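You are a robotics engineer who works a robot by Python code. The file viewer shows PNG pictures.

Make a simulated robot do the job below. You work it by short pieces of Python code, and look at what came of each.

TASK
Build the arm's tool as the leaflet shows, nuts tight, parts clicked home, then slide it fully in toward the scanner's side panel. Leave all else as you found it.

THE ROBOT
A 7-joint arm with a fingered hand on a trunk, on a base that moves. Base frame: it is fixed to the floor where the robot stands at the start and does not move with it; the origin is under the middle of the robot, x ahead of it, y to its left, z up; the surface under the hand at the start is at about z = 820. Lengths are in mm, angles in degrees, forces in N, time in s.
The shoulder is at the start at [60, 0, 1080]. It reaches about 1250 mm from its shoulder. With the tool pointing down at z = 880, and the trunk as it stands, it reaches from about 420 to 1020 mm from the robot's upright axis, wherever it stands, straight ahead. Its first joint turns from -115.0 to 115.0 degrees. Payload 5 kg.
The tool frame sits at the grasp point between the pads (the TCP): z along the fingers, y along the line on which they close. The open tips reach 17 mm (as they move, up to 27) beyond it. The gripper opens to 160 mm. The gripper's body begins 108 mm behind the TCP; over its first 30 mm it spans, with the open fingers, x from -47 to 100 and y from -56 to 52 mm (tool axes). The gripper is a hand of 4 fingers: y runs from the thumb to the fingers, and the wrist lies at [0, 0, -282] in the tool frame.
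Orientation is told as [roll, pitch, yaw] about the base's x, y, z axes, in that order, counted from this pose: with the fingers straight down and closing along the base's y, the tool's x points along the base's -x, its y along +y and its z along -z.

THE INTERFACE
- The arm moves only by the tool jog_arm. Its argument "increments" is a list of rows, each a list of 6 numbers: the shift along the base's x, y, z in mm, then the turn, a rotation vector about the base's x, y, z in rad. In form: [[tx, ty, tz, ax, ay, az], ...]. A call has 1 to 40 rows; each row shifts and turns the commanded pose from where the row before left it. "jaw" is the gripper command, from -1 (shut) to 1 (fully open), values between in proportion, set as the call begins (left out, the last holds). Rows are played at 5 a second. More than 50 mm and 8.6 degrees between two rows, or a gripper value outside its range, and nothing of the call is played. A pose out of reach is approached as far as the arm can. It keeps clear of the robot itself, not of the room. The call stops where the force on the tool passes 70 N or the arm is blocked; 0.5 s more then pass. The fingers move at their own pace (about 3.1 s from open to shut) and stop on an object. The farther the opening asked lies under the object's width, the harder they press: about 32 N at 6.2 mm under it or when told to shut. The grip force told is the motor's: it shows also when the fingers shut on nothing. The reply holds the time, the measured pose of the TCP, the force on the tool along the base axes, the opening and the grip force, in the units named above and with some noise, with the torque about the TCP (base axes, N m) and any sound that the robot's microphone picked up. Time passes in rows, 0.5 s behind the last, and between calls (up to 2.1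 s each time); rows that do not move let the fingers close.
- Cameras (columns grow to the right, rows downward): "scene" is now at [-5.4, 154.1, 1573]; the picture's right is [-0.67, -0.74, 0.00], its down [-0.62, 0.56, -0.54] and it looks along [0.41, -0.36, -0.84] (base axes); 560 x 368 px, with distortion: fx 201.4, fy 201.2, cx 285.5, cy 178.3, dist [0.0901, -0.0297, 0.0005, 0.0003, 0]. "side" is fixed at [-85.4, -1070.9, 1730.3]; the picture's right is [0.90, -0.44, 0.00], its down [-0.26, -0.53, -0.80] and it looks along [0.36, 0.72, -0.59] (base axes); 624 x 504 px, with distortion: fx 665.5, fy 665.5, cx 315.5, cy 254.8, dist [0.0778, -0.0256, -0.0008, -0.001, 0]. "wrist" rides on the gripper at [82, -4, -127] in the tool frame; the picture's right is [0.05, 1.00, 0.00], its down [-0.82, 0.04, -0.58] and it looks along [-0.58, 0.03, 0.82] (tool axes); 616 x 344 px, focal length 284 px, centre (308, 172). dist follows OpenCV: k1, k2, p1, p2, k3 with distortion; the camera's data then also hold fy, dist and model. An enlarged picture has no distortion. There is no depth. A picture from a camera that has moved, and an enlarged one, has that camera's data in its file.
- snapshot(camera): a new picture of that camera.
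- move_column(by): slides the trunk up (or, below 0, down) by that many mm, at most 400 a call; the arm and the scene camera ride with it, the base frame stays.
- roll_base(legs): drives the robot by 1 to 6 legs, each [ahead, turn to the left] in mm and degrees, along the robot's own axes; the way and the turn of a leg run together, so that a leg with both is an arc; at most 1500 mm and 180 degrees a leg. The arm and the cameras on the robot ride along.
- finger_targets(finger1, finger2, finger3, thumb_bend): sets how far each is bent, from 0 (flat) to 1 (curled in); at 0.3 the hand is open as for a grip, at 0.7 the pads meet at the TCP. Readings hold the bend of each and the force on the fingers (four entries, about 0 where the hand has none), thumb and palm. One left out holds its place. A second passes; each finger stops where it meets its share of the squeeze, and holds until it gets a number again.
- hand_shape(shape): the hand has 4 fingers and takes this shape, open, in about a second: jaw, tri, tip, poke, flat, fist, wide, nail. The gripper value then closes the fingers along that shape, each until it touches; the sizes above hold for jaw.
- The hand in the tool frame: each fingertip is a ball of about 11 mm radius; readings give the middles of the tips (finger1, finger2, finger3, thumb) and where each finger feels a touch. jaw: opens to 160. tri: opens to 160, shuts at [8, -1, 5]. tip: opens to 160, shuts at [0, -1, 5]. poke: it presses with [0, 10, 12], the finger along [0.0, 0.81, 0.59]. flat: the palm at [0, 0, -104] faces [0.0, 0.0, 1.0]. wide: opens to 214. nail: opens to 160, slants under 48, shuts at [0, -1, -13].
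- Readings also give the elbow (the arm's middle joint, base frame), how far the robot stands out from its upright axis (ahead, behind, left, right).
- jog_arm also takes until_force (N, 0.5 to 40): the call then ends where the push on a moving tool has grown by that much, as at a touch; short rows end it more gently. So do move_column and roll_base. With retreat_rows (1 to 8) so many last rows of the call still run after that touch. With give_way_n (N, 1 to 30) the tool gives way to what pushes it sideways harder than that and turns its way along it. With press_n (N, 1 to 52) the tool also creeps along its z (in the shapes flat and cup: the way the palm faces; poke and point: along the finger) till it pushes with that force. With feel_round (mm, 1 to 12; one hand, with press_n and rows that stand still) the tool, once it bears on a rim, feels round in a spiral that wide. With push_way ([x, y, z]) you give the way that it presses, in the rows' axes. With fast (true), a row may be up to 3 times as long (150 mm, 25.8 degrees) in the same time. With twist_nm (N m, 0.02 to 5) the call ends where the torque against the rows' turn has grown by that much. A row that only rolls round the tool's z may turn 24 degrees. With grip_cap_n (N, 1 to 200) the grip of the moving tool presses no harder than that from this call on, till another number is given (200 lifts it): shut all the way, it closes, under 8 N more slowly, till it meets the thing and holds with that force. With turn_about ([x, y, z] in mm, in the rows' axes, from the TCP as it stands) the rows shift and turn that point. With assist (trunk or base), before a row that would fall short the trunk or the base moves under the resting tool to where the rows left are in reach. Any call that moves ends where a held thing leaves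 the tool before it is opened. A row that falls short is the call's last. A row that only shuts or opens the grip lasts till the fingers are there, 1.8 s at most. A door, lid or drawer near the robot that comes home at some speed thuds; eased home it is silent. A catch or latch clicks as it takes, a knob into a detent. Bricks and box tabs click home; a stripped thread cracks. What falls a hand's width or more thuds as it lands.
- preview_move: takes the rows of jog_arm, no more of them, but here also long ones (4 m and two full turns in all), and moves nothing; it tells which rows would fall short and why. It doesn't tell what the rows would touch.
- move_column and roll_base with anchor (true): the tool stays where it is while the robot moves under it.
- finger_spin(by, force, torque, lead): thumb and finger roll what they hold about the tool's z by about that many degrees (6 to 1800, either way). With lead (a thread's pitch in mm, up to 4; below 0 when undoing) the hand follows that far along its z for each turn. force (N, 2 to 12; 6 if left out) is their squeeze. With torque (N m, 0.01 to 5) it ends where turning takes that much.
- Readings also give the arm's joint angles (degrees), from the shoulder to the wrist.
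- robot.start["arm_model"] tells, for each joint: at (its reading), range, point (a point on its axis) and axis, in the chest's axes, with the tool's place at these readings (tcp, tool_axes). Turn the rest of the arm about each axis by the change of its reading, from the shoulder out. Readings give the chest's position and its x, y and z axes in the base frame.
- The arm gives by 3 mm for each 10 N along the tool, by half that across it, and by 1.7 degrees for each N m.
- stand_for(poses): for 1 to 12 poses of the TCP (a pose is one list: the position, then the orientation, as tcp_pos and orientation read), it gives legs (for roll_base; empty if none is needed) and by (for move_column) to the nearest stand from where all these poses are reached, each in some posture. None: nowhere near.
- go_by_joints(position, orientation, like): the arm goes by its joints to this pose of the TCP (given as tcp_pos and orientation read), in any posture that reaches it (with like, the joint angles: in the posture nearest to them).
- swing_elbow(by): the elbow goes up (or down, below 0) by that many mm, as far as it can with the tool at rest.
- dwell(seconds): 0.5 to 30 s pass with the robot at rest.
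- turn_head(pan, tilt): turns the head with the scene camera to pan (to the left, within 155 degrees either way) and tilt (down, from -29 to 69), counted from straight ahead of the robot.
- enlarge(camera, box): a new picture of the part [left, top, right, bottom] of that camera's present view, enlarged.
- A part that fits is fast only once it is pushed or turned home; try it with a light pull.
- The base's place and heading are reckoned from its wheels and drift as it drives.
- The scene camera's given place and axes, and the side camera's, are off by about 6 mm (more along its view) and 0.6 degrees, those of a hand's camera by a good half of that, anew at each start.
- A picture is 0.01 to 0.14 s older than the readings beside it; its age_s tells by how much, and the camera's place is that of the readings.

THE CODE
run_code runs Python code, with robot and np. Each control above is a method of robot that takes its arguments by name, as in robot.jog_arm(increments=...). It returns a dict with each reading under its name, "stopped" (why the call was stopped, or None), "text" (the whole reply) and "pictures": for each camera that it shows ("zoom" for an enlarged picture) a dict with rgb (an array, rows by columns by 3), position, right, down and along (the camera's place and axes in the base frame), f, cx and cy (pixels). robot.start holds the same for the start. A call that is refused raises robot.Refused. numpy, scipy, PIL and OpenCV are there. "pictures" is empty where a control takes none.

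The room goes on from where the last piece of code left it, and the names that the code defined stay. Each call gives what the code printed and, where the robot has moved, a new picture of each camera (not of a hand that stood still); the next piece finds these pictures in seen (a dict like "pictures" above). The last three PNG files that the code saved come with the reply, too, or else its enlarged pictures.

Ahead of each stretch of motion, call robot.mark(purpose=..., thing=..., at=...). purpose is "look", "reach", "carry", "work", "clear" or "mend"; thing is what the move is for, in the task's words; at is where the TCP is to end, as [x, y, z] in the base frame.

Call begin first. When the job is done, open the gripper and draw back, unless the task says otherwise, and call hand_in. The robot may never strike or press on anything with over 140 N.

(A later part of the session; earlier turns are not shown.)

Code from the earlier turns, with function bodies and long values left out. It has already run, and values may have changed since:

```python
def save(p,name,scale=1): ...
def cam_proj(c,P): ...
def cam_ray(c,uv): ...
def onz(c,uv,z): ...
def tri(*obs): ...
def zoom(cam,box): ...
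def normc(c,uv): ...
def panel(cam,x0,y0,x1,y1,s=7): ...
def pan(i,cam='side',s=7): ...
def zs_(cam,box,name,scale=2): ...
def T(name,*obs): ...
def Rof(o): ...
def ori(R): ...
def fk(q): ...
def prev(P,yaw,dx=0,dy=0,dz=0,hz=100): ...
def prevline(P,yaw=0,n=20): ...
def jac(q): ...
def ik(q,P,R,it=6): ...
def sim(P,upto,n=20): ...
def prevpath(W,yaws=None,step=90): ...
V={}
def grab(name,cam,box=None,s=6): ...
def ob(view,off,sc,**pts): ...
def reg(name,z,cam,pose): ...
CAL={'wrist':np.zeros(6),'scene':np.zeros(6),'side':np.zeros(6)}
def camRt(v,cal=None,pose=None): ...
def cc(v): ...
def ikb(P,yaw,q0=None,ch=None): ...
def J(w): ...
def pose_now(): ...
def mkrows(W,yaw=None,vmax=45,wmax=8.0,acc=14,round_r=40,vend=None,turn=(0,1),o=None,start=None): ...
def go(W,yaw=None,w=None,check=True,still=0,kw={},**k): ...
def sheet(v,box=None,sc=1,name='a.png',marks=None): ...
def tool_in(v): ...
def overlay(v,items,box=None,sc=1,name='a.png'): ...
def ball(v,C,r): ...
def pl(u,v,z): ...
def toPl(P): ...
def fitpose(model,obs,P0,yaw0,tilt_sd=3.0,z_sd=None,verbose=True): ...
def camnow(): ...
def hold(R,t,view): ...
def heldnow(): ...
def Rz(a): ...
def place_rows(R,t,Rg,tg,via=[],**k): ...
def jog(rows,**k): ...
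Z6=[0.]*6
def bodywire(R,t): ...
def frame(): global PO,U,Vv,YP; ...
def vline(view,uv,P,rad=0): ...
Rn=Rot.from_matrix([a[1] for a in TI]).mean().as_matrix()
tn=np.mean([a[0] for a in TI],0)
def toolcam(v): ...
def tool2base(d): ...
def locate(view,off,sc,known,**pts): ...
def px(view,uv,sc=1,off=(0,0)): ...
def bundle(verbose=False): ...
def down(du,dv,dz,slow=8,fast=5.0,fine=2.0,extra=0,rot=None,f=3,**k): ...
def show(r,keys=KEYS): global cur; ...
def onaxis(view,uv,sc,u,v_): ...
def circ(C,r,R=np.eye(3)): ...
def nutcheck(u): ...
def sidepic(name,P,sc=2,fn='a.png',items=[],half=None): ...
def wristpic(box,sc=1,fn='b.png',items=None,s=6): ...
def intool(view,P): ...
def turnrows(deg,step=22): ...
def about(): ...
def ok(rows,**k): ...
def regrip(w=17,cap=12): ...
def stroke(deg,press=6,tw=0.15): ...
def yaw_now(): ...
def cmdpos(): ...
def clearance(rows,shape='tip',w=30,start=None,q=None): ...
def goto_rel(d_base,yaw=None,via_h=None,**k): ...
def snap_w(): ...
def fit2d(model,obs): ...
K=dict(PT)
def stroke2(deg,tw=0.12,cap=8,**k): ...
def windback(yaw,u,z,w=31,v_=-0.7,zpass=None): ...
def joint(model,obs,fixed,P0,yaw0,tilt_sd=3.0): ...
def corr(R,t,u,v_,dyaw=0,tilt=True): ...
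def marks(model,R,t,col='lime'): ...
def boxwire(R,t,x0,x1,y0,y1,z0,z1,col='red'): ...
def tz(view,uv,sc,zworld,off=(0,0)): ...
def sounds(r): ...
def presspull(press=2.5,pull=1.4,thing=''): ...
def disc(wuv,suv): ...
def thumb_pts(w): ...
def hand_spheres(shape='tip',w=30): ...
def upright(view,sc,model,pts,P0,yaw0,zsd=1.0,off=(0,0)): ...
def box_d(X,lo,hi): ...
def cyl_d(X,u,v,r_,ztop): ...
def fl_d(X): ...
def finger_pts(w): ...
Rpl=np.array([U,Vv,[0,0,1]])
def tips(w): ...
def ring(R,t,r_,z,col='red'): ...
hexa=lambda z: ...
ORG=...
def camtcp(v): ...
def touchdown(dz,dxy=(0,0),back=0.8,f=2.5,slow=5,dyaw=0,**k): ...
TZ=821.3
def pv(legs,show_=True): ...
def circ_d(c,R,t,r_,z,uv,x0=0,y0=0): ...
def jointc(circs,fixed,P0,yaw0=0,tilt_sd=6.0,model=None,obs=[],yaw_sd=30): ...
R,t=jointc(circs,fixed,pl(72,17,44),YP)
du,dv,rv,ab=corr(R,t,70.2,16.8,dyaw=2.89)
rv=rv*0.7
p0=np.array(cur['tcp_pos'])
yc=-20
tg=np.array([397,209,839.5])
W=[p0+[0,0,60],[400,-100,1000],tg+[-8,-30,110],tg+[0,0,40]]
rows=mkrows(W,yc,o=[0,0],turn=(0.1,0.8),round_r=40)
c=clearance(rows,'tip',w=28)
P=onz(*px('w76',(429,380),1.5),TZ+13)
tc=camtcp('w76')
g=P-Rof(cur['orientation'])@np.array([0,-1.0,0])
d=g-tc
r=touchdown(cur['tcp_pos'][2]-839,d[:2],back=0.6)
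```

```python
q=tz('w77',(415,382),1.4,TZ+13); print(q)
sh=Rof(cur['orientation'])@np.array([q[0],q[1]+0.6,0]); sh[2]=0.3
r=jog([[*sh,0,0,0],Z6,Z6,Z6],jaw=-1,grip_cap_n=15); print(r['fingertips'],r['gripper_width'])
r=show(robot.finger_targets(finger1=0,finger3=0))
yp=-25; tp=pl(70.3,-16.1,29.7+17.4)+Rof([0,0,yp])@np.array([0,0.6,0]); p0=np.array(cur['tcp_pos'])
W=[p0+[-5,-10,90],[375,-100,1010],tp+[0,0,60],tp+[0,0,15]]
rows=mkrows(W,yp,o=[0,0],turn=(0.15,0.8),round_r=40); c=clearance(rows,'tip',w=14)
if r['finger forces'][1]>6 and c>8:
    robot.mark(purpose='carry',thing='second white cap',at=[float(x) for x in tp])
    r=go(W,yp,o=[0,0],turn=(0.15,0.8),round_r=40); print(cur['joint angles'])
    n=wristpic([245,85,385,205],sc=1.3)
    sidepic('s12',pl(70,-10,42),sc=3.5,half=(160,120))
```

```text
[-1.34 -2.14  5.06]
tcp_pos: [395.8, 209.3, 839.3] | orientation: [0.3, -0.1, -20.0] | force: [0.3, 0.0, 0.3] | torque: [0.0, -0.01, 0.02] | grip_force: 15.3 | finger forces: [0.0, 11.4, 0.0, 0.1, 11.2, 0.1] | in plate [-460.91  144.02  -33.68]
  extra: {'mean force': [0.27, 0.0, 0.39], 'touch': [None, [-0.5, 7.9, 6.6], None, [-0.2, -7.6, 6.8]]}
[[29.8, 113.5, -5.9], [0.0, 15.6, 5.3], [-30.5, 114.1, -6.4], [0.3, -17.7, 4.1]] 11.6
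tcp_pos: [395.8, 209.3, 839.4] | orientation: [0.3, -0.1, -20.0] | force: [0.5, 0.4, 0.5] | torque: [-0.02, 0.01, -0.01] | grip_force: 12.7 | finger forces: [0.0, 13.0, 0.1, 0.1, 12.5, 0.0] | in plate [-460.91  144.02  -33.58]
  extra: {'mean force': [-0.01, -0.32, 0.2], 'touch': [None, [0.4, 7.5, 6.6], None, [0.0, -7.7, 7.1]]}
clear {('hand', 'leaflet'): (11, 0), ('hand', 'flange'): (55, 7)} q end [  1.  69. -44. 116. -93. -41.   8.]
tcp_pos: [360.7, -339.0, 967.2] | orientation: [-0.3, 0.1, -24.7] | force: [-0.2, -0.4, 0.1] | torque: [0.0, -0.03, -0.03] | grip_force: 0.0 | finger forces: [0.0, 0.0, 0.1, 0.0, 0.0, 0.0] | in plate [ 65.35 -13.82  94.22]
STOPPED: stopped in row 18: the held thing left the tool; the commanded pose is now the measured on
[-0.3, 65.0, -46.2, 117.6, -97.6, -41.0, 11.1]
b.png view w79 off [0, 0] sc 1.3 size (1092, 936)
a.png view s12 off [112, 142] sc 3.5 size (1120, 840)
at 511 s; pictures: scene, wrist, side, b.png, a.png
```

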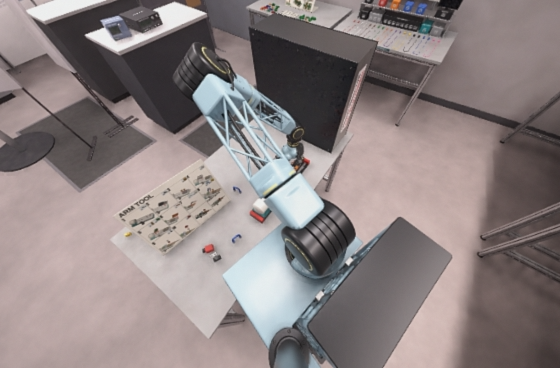

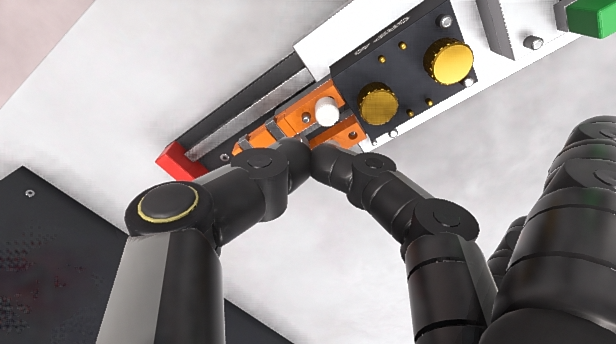

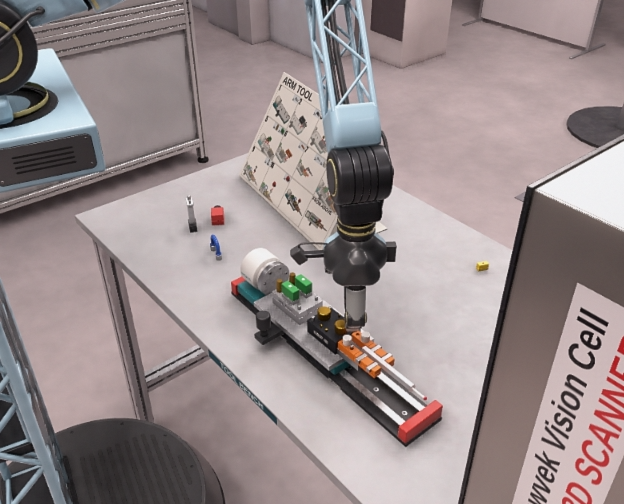

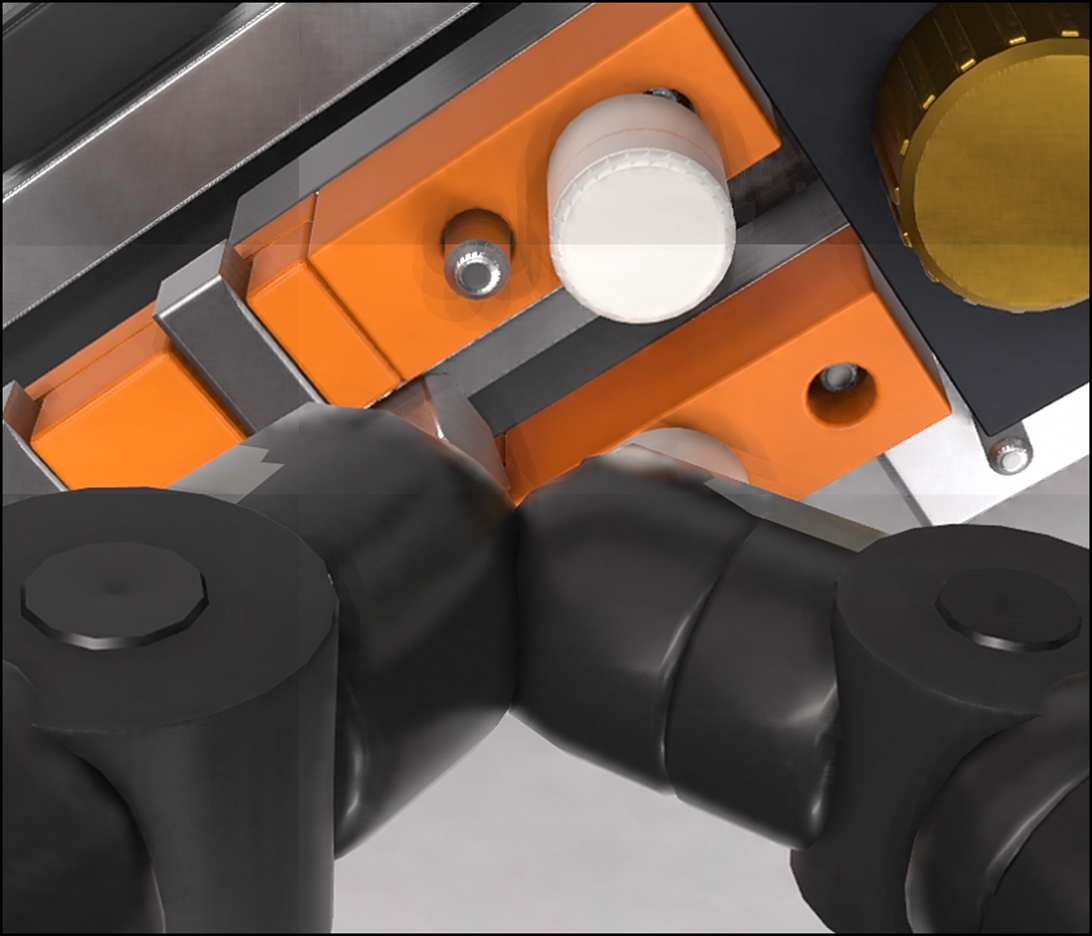

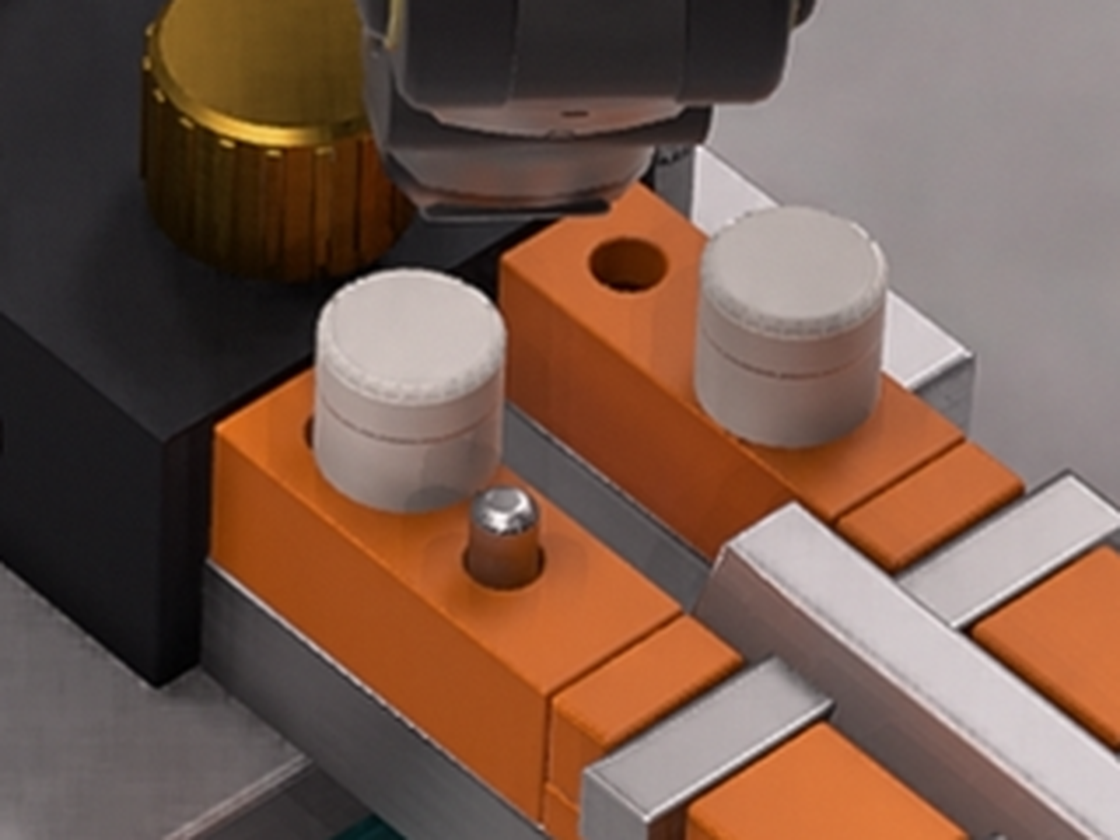

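```python
circs=[('w79',(0,0),1.3,[(8,0,[(635,94),(580,115),(700,118)]),(8,8,[(640,127),(590,145)]),(8,12.3,[(640,149),(590,166),(700,170),(551,235),(735,232)]),(7.4,13,[(640,323),(590,305),(700,300)])]),
       ('s12',(112,142),3.5,[(8,0,[(410,513),(350,498),(315,460),(470,496)]),(8,8,[(405,441),(350,426),(470,428)]),(8,12.3,[(316,335),(507,335)]),(7.2,13,[(410,268),(360,282),(465,282)])])]
fixed=[('w79',(0,0),1.3,dict(q_sN=(477,273),q_dF=(838,376),mpin2=(1011,459),q_cFF=(985,433),oFtRF=(952,413),oNtRF=(781,146)))]
R,t=jointc(circs,fixed,pl(56,-14,30),YP); capP=t.copy(); print('tcp by camera',toPl(cc('w79')['position']-Rof(V['w79']['ori'])@(tn+Rn@CAL['wrist'][:3])),toPl(cur['tcp_pos']))
```

```text
in plate [ 54.62 -13.17  30.08] dyaw 0.28 tilt [1.15 0.35] sd [ 0.08  0.22  0.2   1.05  0.44 24.56] cam [-0.16  0.07  0.06]
 res {'w79:q_cFF': [1.0, 3.6], 'w79:r7.4z13()': [-3.0, -0.4, -1.9], 's12:r7.2z13()': [-1.2, -0.3, -1.3]}
tcp by camera [ 65.4  -15.5   94.58] [ 65.35 -13.82  94.22]
at 511 s; pictures: none, as the robot has not moved
```

```python
print(toPl(tri(px('w79',(1045,170),1.3),px('s12',(268,50),3.5,(112,142)))[0]))
def env_d(X):
    return dict(nut=cyl_d(X,24,0,14.5,46),capF=cyl_d(X,70.2,16.8,8,42.7),body=box_d(X,(-39,-29,0),(41,29,29.7)),oN=box_d(X,(42,-24.2,0),(136,-8,29.7)),oF=box_d(X,(42,8.7,0),(136,24.7,29.7)),
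                stud=cyl_d(X,70.3,-16.1,3,37),probe=box_d(X,(84,-5,20),(200,6,34.6)),bar=box_d(X,(92.6,-28,20),(100.6,29,29.7)))
for (u,v,w,skip) in ((54.6,-13.2,23,''),(70.3,-16.1,21,'stud')):
  for th in ((10,15,20,25) if not skip else (30,35,40,45,50)):
    Rg=Rpl@Rof([3,0,YP+th]); C,rad,nf=tips(w); X=(C-[0,-0.8,0])@Rg.T+[u,v,46.3]
    print(u,th,{k:round(float((d-rad).min()),1) for k,d in env_d(X).items() if (d-rad).min()<4 and k!=skip})
```

```text
[23.31 -1.22 46.29]
54.6 10 {'nut': 2.5, 'capF': 2.4, 'oN': 3.6, 'oF': 1.2}
54.6 15 {'nut': 0.6, 'body': 3.6, 'oN': 3.3, 'oF': 1.2}
54.6 20 {'nut': -1.2, 'body': 2.7, 'oN': 2.9, 'oF': 1.3}
54.6 25 {'nut': -3.2, 'body': 2.0, 'oN': 2.4, 'oF': 1.5, 'stud': 3.6}
70.3 30 {'capF': -0.6, 'oN': 3.2, 'oF': 3.2}
70.3 35 {'capF': 1.1, 'oN': 2.5, 'oF': 3.7, 'bar': 3.5}
70.3 40 {'capF': 2.8, 'oN': 1.8, 'bar': 2.3}
70.3 45 {'oN': 1.1, 'bar': 1.2}
70.3 50 {'nut': 2.6, 'oN': 0.4, 'bar': 0.3}
at 511 s; pictures: none, as the robot has not moved
```

```python
yc=YP+11; Rg=Rof([3,0,yc]); tg=pl(54.6,-13.2,46.2)-Rg@np.array([0,-0.8,4.5])*[1,1,0]
robot.mark(purpose='mend',thing='second white cap',at=[float(x) for x in tg])
r=go([tg+[0,0,20]],yc,o=[3,0],w=23,vmax=20)
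n=wristpic([245,85,385,205],sc=1.3)
```

```text
tcp_pos: [359.1, -327.0, 938.9] | orientation: [2.9, 0.2, -66.1] | force: [-0.7, -0.8, -1.1] | torque: [0.0, -0.02, -0.02] | grip_force: 0.1 | finger forces: [0.1, 0.0, 0.0, 0.0, 0.1, 0.1] | in plate [ 53.3  -12.68  65.92]
b.png view w80 off [0, 0] sc 1.3 size (1092, 936)
at 513 s; pictures: scene, wrist, side, b.png
```

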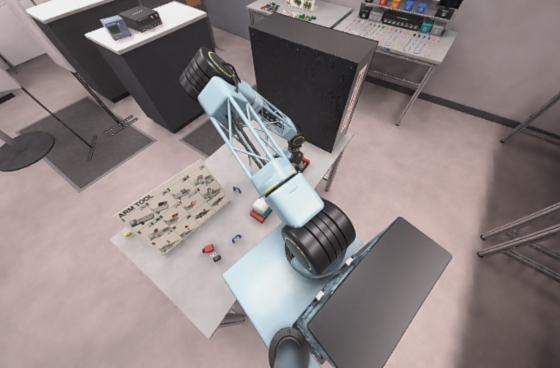

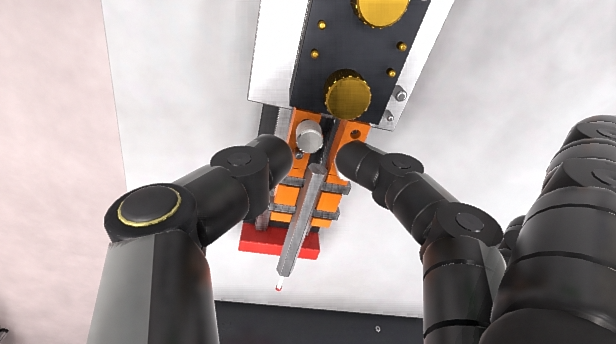

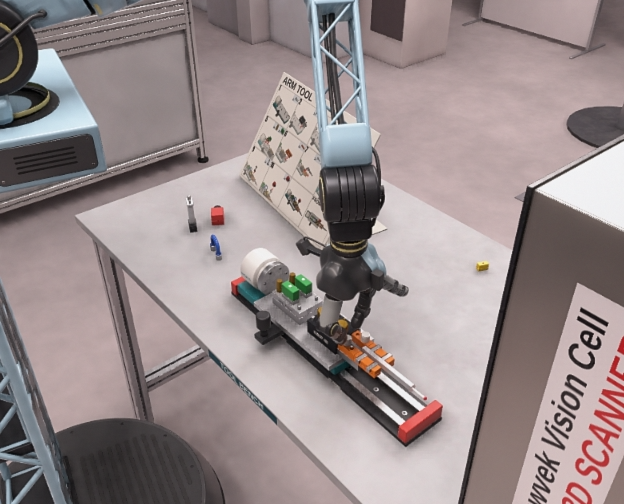

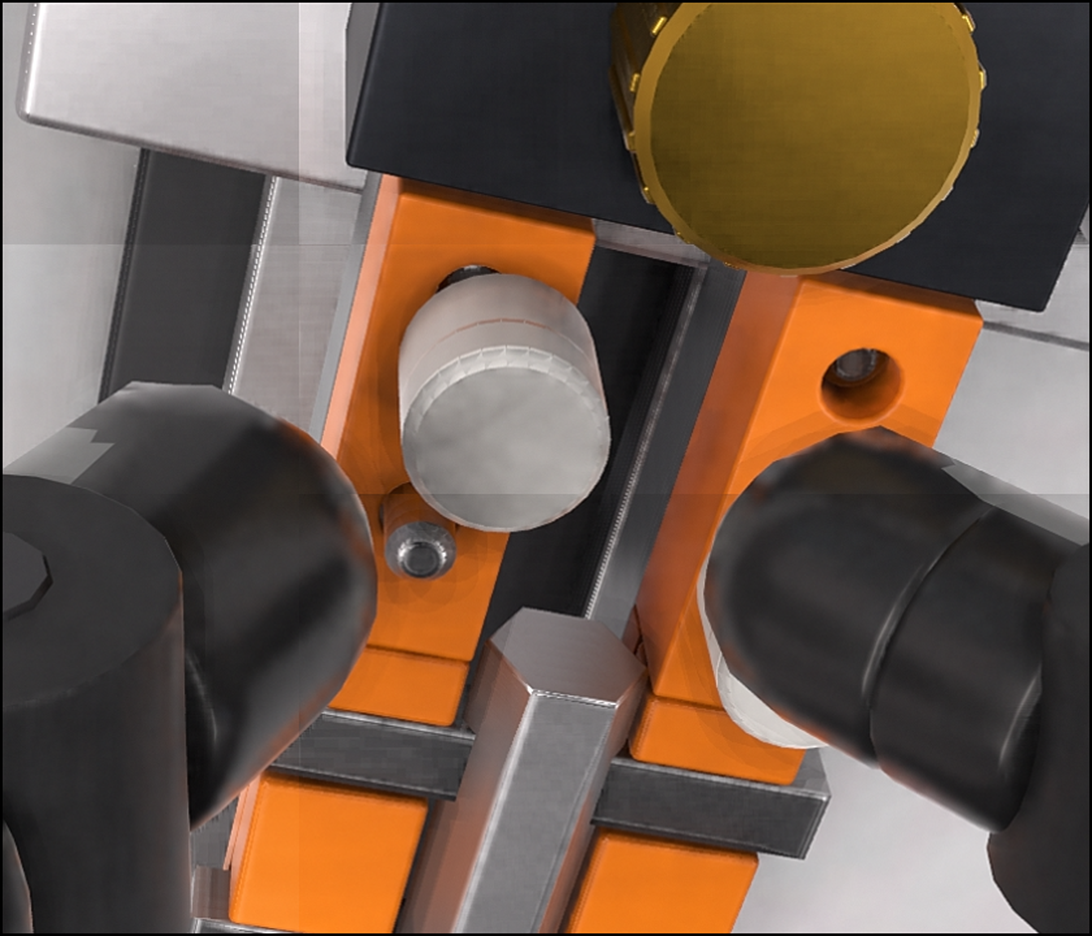

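```python
K['cap2top']=capP+[0,0,13]
locate('w80',(0,0),1.3,K,q_sN=(419,558),q_cFN=(348,163),q_cFF=(1044,311),oFtRF=(984,318),cap2top=(506,442))
def tcp_cam(v): c=cc(v); R_=np.c_[c['right'],c['down'],c['along']]; tcm=toolcam(v); Rc=np.c_[tcm['right'],tcm['down'],tcm['along']]; return c['position']-R_@Rc.T@tcm['position']
tc=tcp_cam('w80'); d=tg-tc; print(toPl(tc),toPl(tg),d,intool('w80',K['cap2top']))
rows=[[d[0]/2,d[1]/2,-2,0,0,0]]*2+[[0,0,(d[2]+4)/6,0,0,0]]*6
r=jog(rows,until_force=2.5)
n=wristpic([260,115,370,190],sc=1.4)
```

```text
cam fix [-0.06 -0.19 -0.52 -0.01  0.03  0.03] res {'q_sN': [1.5, 0.4], 'q_cFN': [-2.3, 1.9], 'q_cFF': [-2.4, 1.1], 'oFtRF': [1.5, -1.4], 'cap2top': [1.7, -2.0]}
[ 55.27 -12.48  66.03] [ 54.49 -12.65  46.2 ] [ -0.33   0.72 -19.83] [ 0.66 -1.71 22.89]
tcp_pos: [359.2, -327.7, 920.4] | orientation: [2.9, 0.2, -66.0] | force: [0.2, 0.4, 1.0] | torque: [-0.03, 0.0, 0.02] | grip_force: 0.1 | finger forces: [0.1, 0.7, 0.0, 0.0, 0.1, 0.1] | in plate [ 54.   -12.74  47.42]
STOPPED: stopped in row 8: the force on the tool changed by as much as was asked; the commanded pos
  extra: {'touch': [None, [-3.9, 20.3, 18.8], None, None]}
b.png view w81 off [0, 0] sc 1.4 size (923, 630)
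at 515 s; pictures: scene, wrist, side, b.png
```

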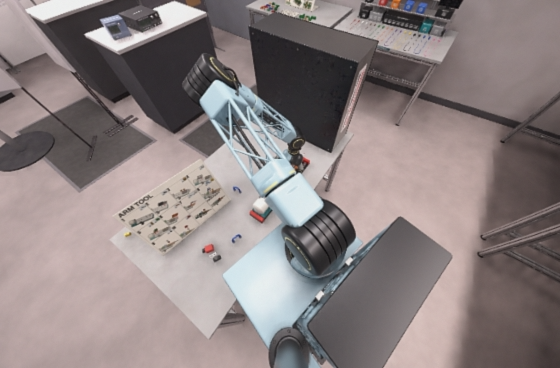

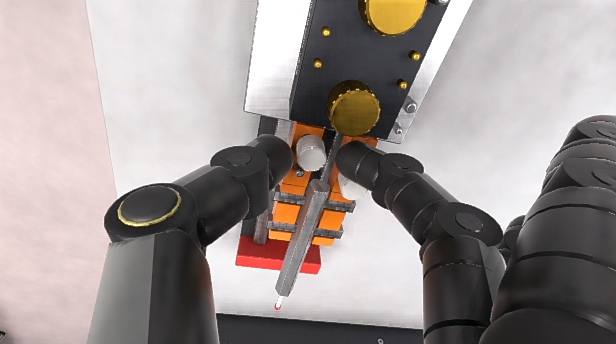

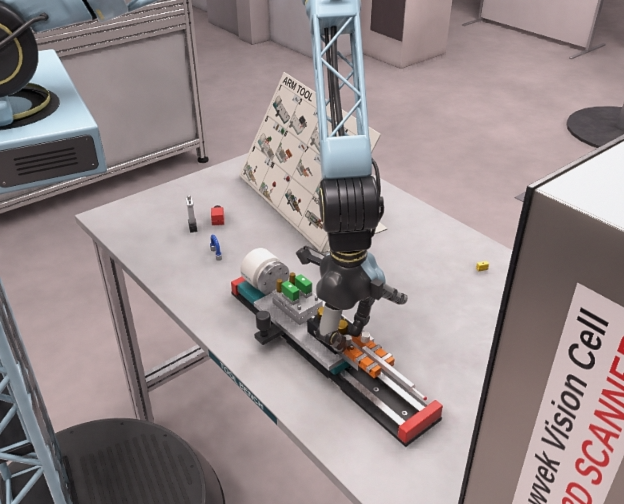

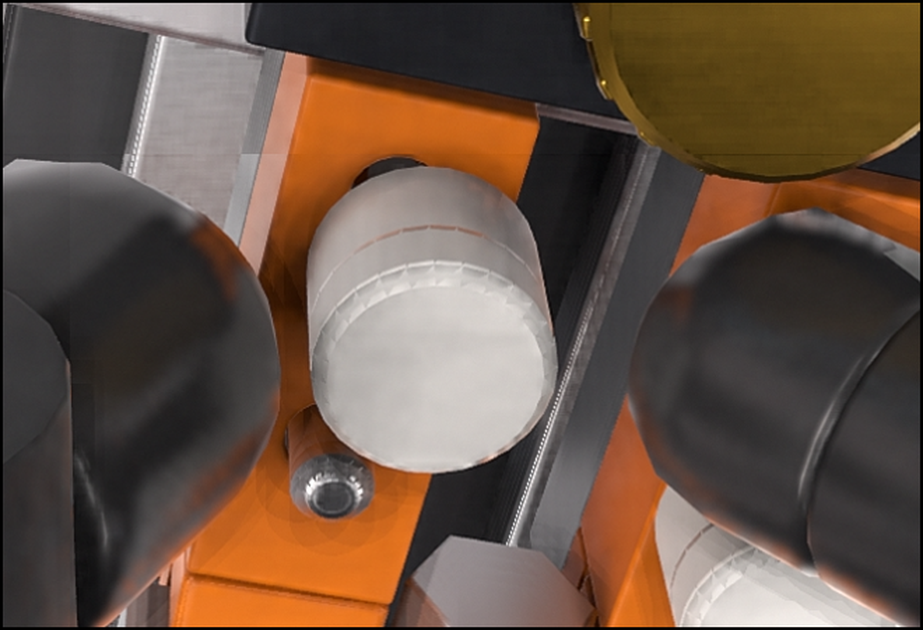

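```python
Rt=Rof(cur['orientation']); sh=Rt@np.array([-0.4,-1.2,0]); sh[2]=0
r=jog([[*sh,0,0,0],[0,0,-0.9,0,0,0],[0,0,-0.9,0,0,0]],jaw=J(18))
r=jog([Z6],jaw=-1,grip_cap_n=12); print(r['fingertips'],r['gripper_width'])
r=show(robot.finger_targets(finger1=0,finger3=0))
p0=np.array(cur['tcp_pos']); yp=YP+39; h=p0[2]-873-29.9
tp=pl(70.3,-16.1,29.7+h)+Rof([0,0,yp])@np.array([0,0.4,0])
if r['finger forces'][1]>5:
    robot.mark(purpose='carry',thing='second white cap',at=[float(x) for x in tp])
    r=go([p0+[0,0,14],tp+[0,0,14],tp+[0,0,11]],yp,o=[3,0],turn=(0.3,0.95),round_r=7,vmax=16,wmax=7)
    n=wristpic([245,85,385,205],sc=1.3)
    sidepic('s12',pl(70,-10,42),sc=3.5,half=(160,120))
```

```text
tcp_pos: [358.9, -330.1, 916.7] | orientation: [2.9, 0.2, -66.0] | force: [0.7, 0.3, 0.8] | torque: [0.02, 0.0, -0.03] | grip_force: 4.3 | finger forces: [0.0, 5.2, 0.1, 0.1, 5.2, 0.0] | in plate [ 56.27 -13.57  43.72]
  extra: {'touch': [None, [1.2, 7.2, 4.1], None, [2.1, -9.8, 4.5]]}
tcp_pos: [358.9, -330.1, 916.7] | orientation: [2.9, 0.2, -66.0] | force: [-1.1, -0.4, -0.4] | torque: [-0.01, -0.06, 0.01] | grip_force: 11.9 | finger forces: [0.0, 9.1, 0.0, 0.0, 8.9, 0.0] | in plate [ 56.27 -13.57  43.72]
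  extra: {'mean force': [-0.12, -0.02, 0.14], 'touch': [None, [0.7, 5.6, 4.8], None, [2.0, -9.3, 3.7]]}
[[30.0, 102.8, 0.1], [0.3, 14.3, 5.3], [-29.5, 102.0, 2.1], [-0.1, -19.3, 3.5]] 15.0
tcp_pos: [358.9, -330.1, 916.7] | orientation: [2.9, 0.2, -66.0] | force: [0.7, 0.0, -0.4] | torque: [-0.03, 0.0, 0.02] | grip_force: 9.5 | finger forces: [0.1, 9.4, 0.0, 0.0, 9.4, 0.1] | in plate [ 56.27 -13.57  43.72]
  extra: {'mean force': [0.21, 0.06, 0.11], 'touch': [None, [1.2, 6.7, 5.2], None, [2.3, -8.7, 3.6]]}
tcp_pos: [358.8, -343.1, 929.2] | orientation: [2.9, 0.0, -38.0] | force: [0.2, 0.7, 0.9] | torque: [-0.02, 0.05, 0.03] | grip_force: 9.2 | finger forces: [0.0, 9.4, 0.0, 0.0, 9.2, 0.0] | in plate [ 68.92 -16.6   56.22]
  extra: {'touch': [None, [1.5, 7.0, 5.1], None, [2.2, -8.7, 4.4]]}
b.png view w82 off [0, 0] sc 1.3 size (1092, 936)
a.png view s12 off [112, 142] sc 3.5 size (1120, 840)
at 519 s; pictures: scene, wrist, side, b.png, a.png
```

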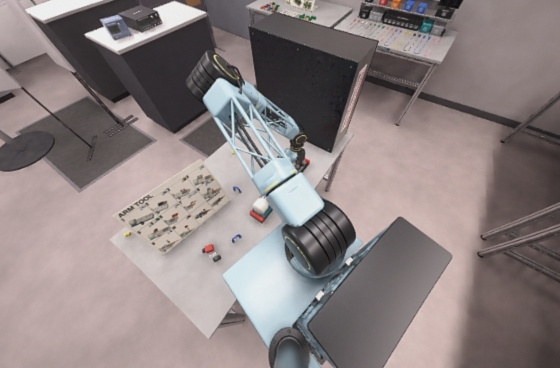

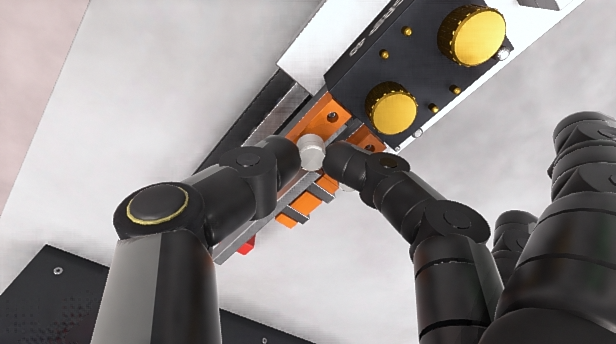

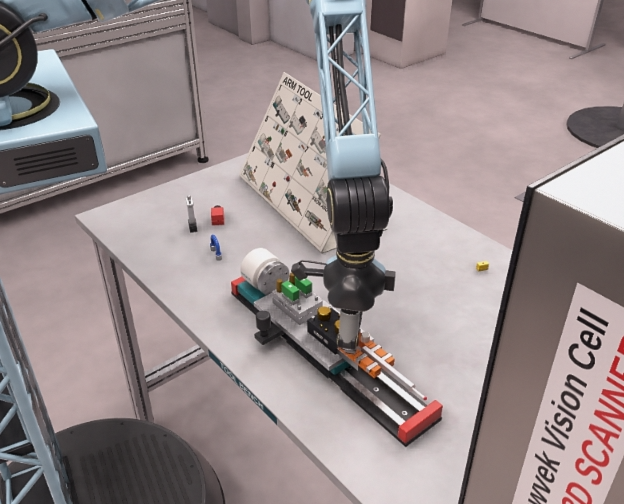

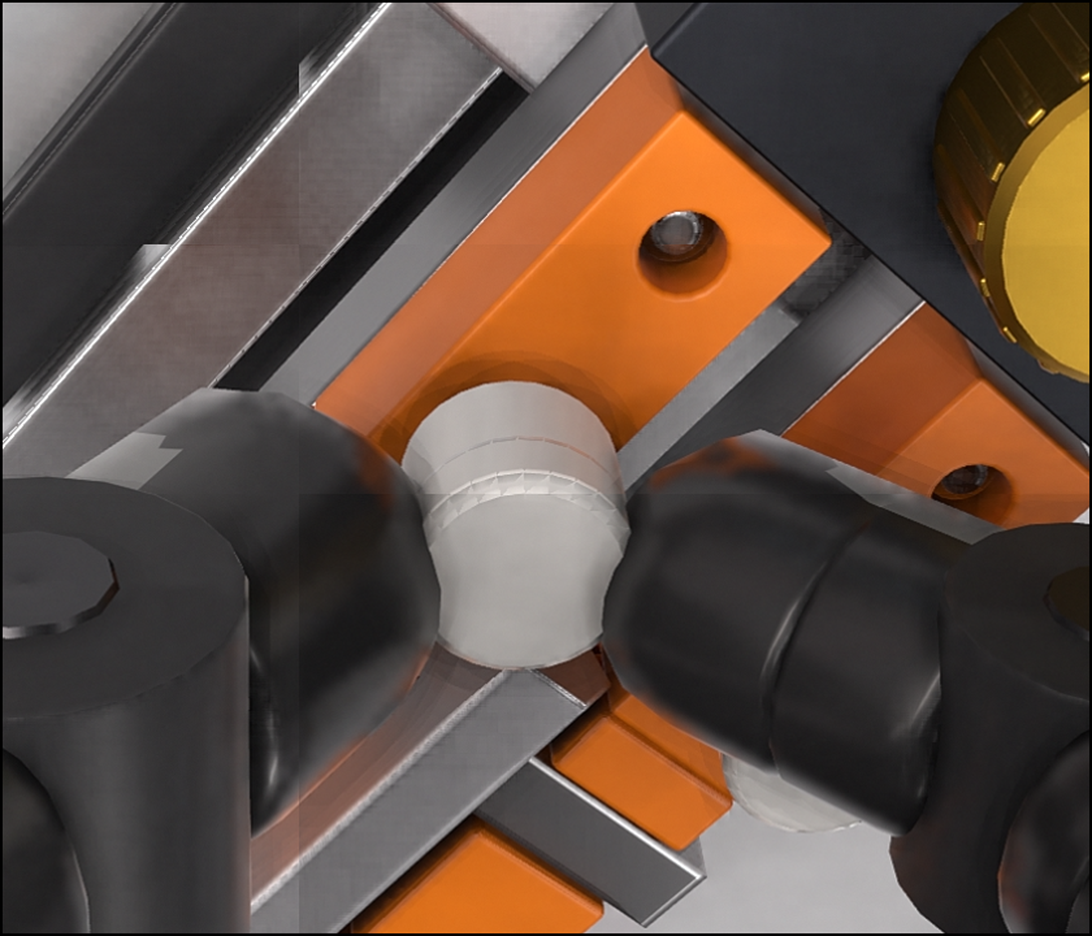

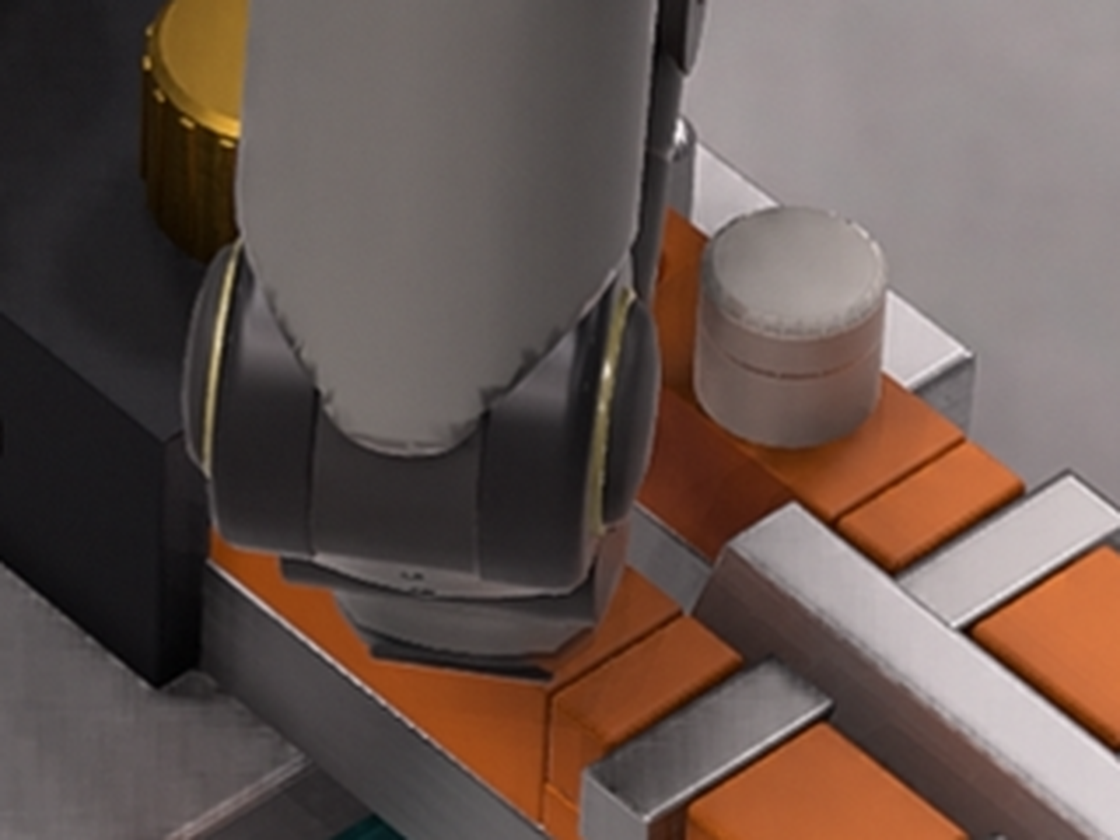

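```python
circs=[('w82',(0,0),1.3,[(8,0,[(512,380),(450,398),(580,402),(412,445),(614,450)]),(8,7.9,[(520,438),(460,455),(585,460)]),(8,12.3,[(522,470),(460,488),(590,493)]),(6.7,13,[(525,494),(470,511),(580,513)]),(7.5,12.9,[(525,669),(470,656),(580,653)])])]
fixed=[('w82',(0,0),1.3,dict(q_dN=(679,233),q_dF=(964,479),q_cFN=(652,54),oFtRN=(981,380),oNtRF=(832,242),oNtRN=(683,112),oNh1=(682,255)))]
for k in ORG: K['oN'+k]=K['oN'+k]+0.3*U*(not globals().get('_oNs',0))
_oNs=1
R,t=jointc(circs,fixed,pl(69,-16,42),YP,tilt_sd=2); print(toPl(tcp_cam('w82')),intool('w82',t))
for zb in (13.5,14.5):
    o,d=cc('w82')['position'],t-cc('w82')['position']; zz=tcp_cam('w82')[2]-zb; print(zb,toPl(o+d*(zz-o[2])/d[2]))
```

```text
in plate [ 68.28 -18.19  41.02] dyaw 1.70 tilt [1.07 0.31] sd [ 0.32  0.25  0.82  0.7   0.57 23.05] cam [ 0.97 -0.22  0.41]
 res {'w82:q_cFN': [-2.7, 3.6]}
[ 69.29 -16.19  55.52] [ 2.03 -1.67 14.43]
13.5 [ 67.89 -18.62  42.02]
14.5 [ 68.28 -18.18  41.02]
at 519 s; pictures: none, as the robot has not moved
```

```python
c=2.15*U+2.2*Vv
rows=[[c[0]/2,c[1]/2,-0.7,0,0,0]]*2+[[0,0,-1.3,0,0,0]]*11
r=jog(rows,until_force=9); print(sounds(r))
n=wristpic([245,85,385,205],sc=1.3)
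```

```text
tcp_pos: [362.0, -344.5, 918.6] | orientation: [2.9, -0.1, -38.4] | force: [-0.6, 2.0, 2.9] | torque: [-0.03, 0.03, 0.02] | grip_force: 9.8 | finger forces: [0.0, 10.2, 0.0, 0.0, 9.8, 0.0] | in plate [ 71.   -13.8   45.62]
STOPPED: stopped in row 13: the force on the tool changed by as much as was asked; the commanded po
  extra: {'touch': [None, [0.6, 7.4, 4.2], None, [1.5, -9.8, 3.6]]}
[]
b.png view w83 off [0, 0] sc 1.3 size (1092, 936)
at 522 s; pictures: scene, wrist, side, b.png
```

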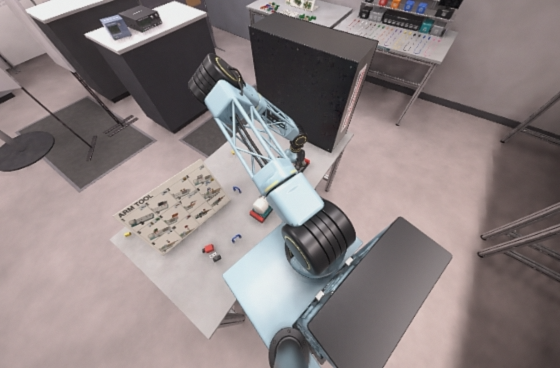

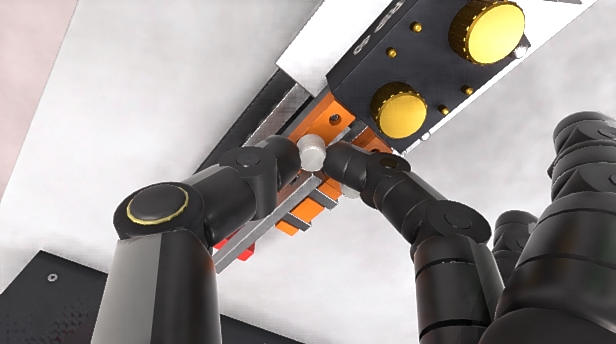

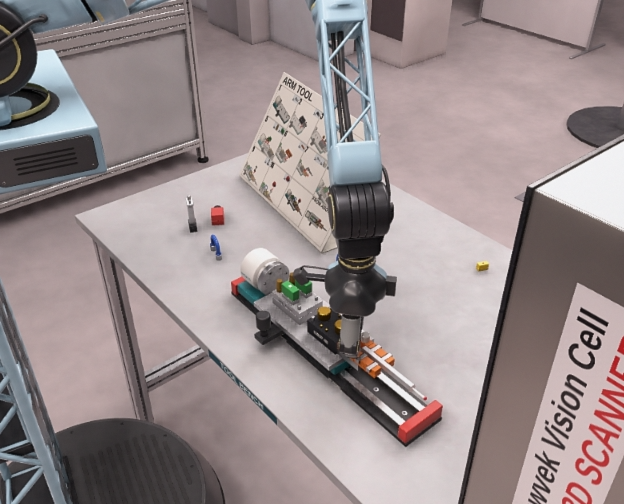

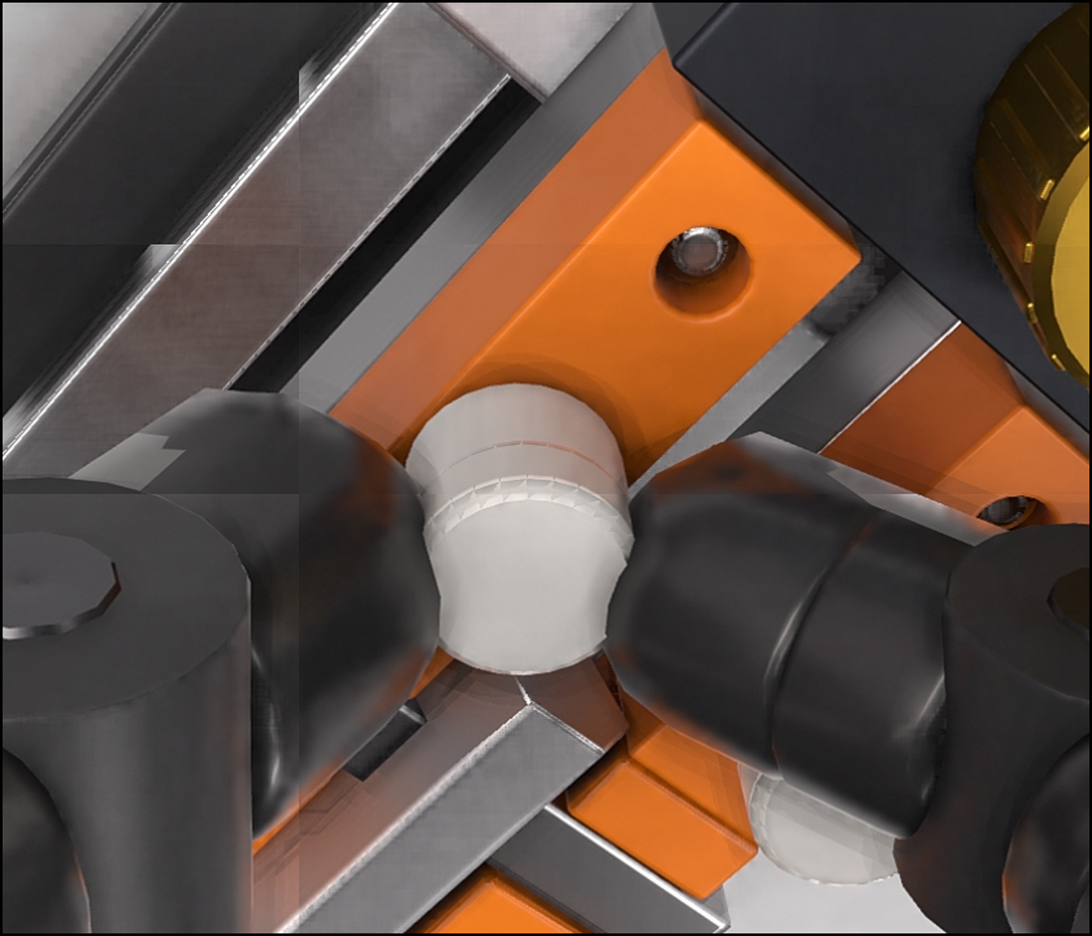

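```python
robot.mark(purpose='work',thing='second white cap',at=[float(x) for x in np.array(cur['tcp_pos'])-[0,0,2]])
r=jog([Z6]+[[0,0.1,-1.1,0,0,0]]*6,until_force=15,jaw=-1,grip_cap_n=18); print(sounds(r))
n=wristpic([245,85,385,205],sc=1.3)
```

```text
tcp_pos: [361.3, -345.1, 916.0] | orientation: [2.6, -0.3, -38.1] | force: [-1.5, 0.2, 16.2] | torque: [-0.05, 0.04, -0.1] | grip_force: 18.2 | finger forces: [0.0, 19.1, 0.1, 0.0, 28.2, 0.0] | in plate [ 71.43 -14.61  43.02]
  extra: {'touch': [None, [1.6, 7.3, 5.8], None, [-0.4, -12.9, 7.1]], 'heard': 'snap'}
['heard: snap']
b.png view w84 off [0, 0] sc 1.3 size (1092, 936)
at 524 s; pictures: scene, wrist, side, b.png
```

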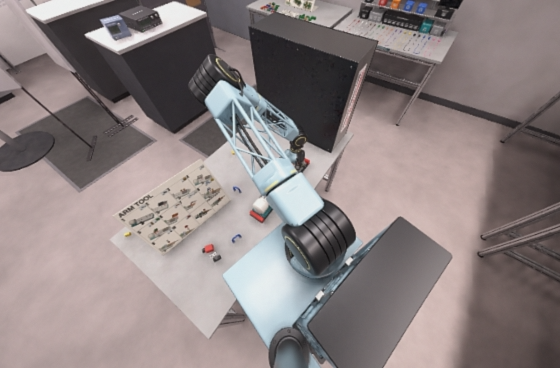

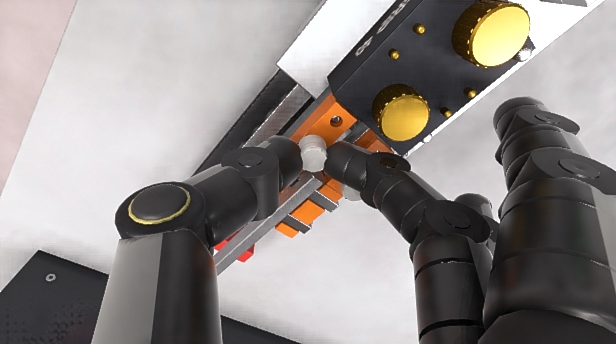

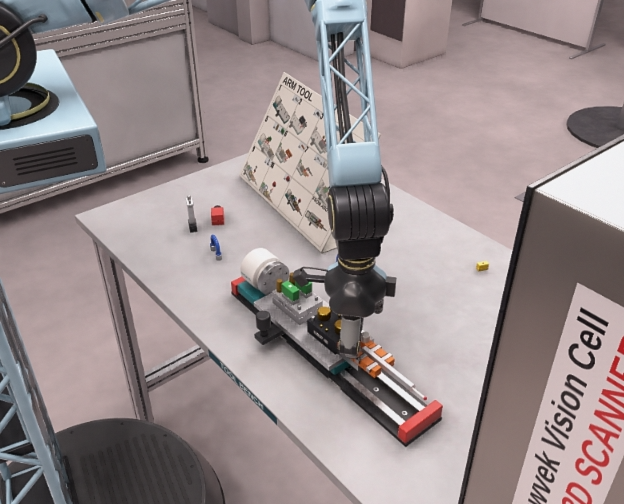

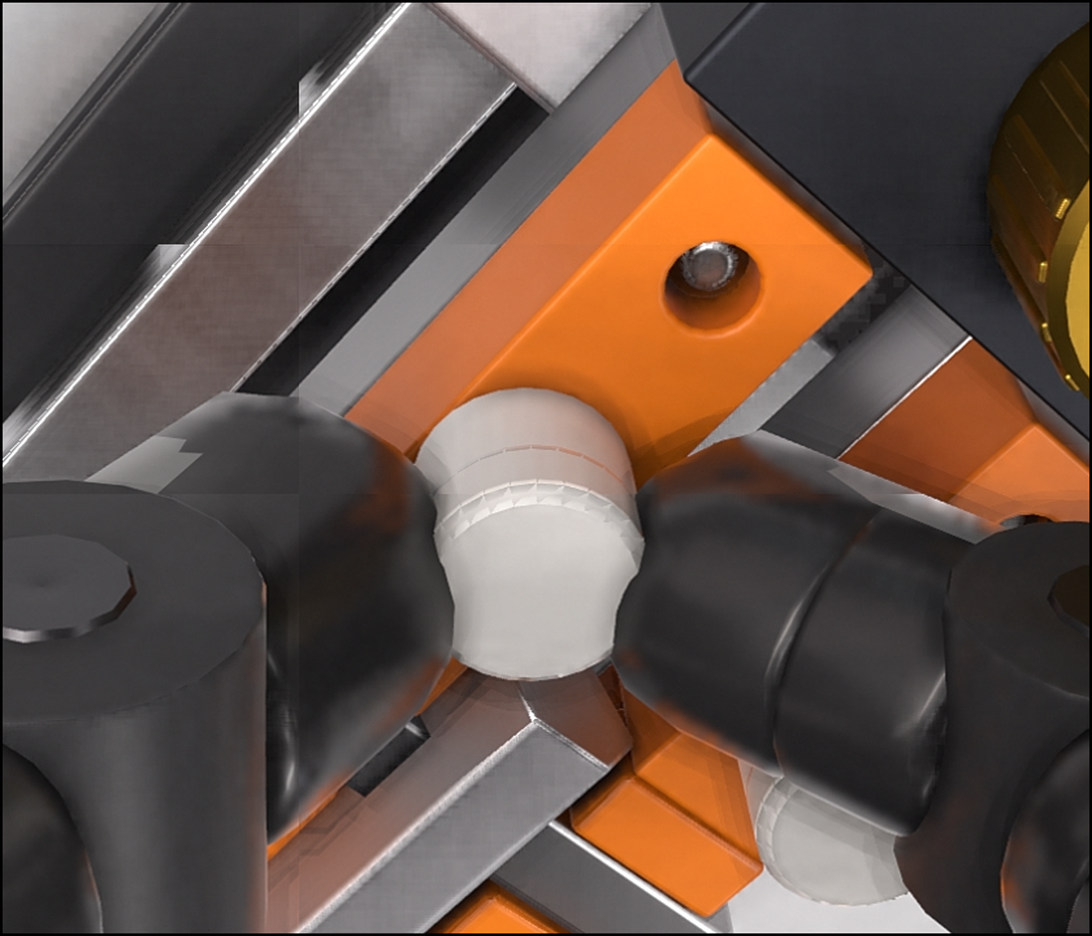

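```python
r=jog([[0,0,3.5,0,0,0],[0,0,2.5,0,0,0],[0,0,1.3,0,0,0],Z6,Z6,Z6]); print(sounds(r))
sidepic('s15',np.array([537,-15,845]),sc=4,half=(120,110),fn='a.png')
sidepic('s16',np.array([275,137,845]),sc=4,half=(120,110),fn='b.png')
v=grab('c4','scene',[195,165,288,255]); v['pose']=None; sheet('c4',sc=1.8,name='c.png')
```

```text
tcp_pos: [361.0, -344.8, 918.1] | orientation: [2.9, -0.1, -38.0] | force: [-1.9, -2.1, 1.1] | torque: [-0.01, 0.02, 0.0] | grip_force: 18.4 | finger forces: [0.1, 15.2, 0.0, 0.1, 19.0, 0.0] | in plate [ 71.07 -14.84  45.12]
  extra: {'mean force': [-1.82, -1.52, 1.22], 'touch': [None, [1.1, 6.6, 4.9], None, [0.5, -10.5, 4.6]]}
[]
a.png view s15 off [153, 156] sc 4 size (960, 880)
b.png view s16 off [149, 157] sc 4 size (960, 880)
c.png view c4 off [0, 0] sc 1.8 size (988, 961)
at 525 s; pictures: scene, wrist, side, a.png, b.png, c.png
```

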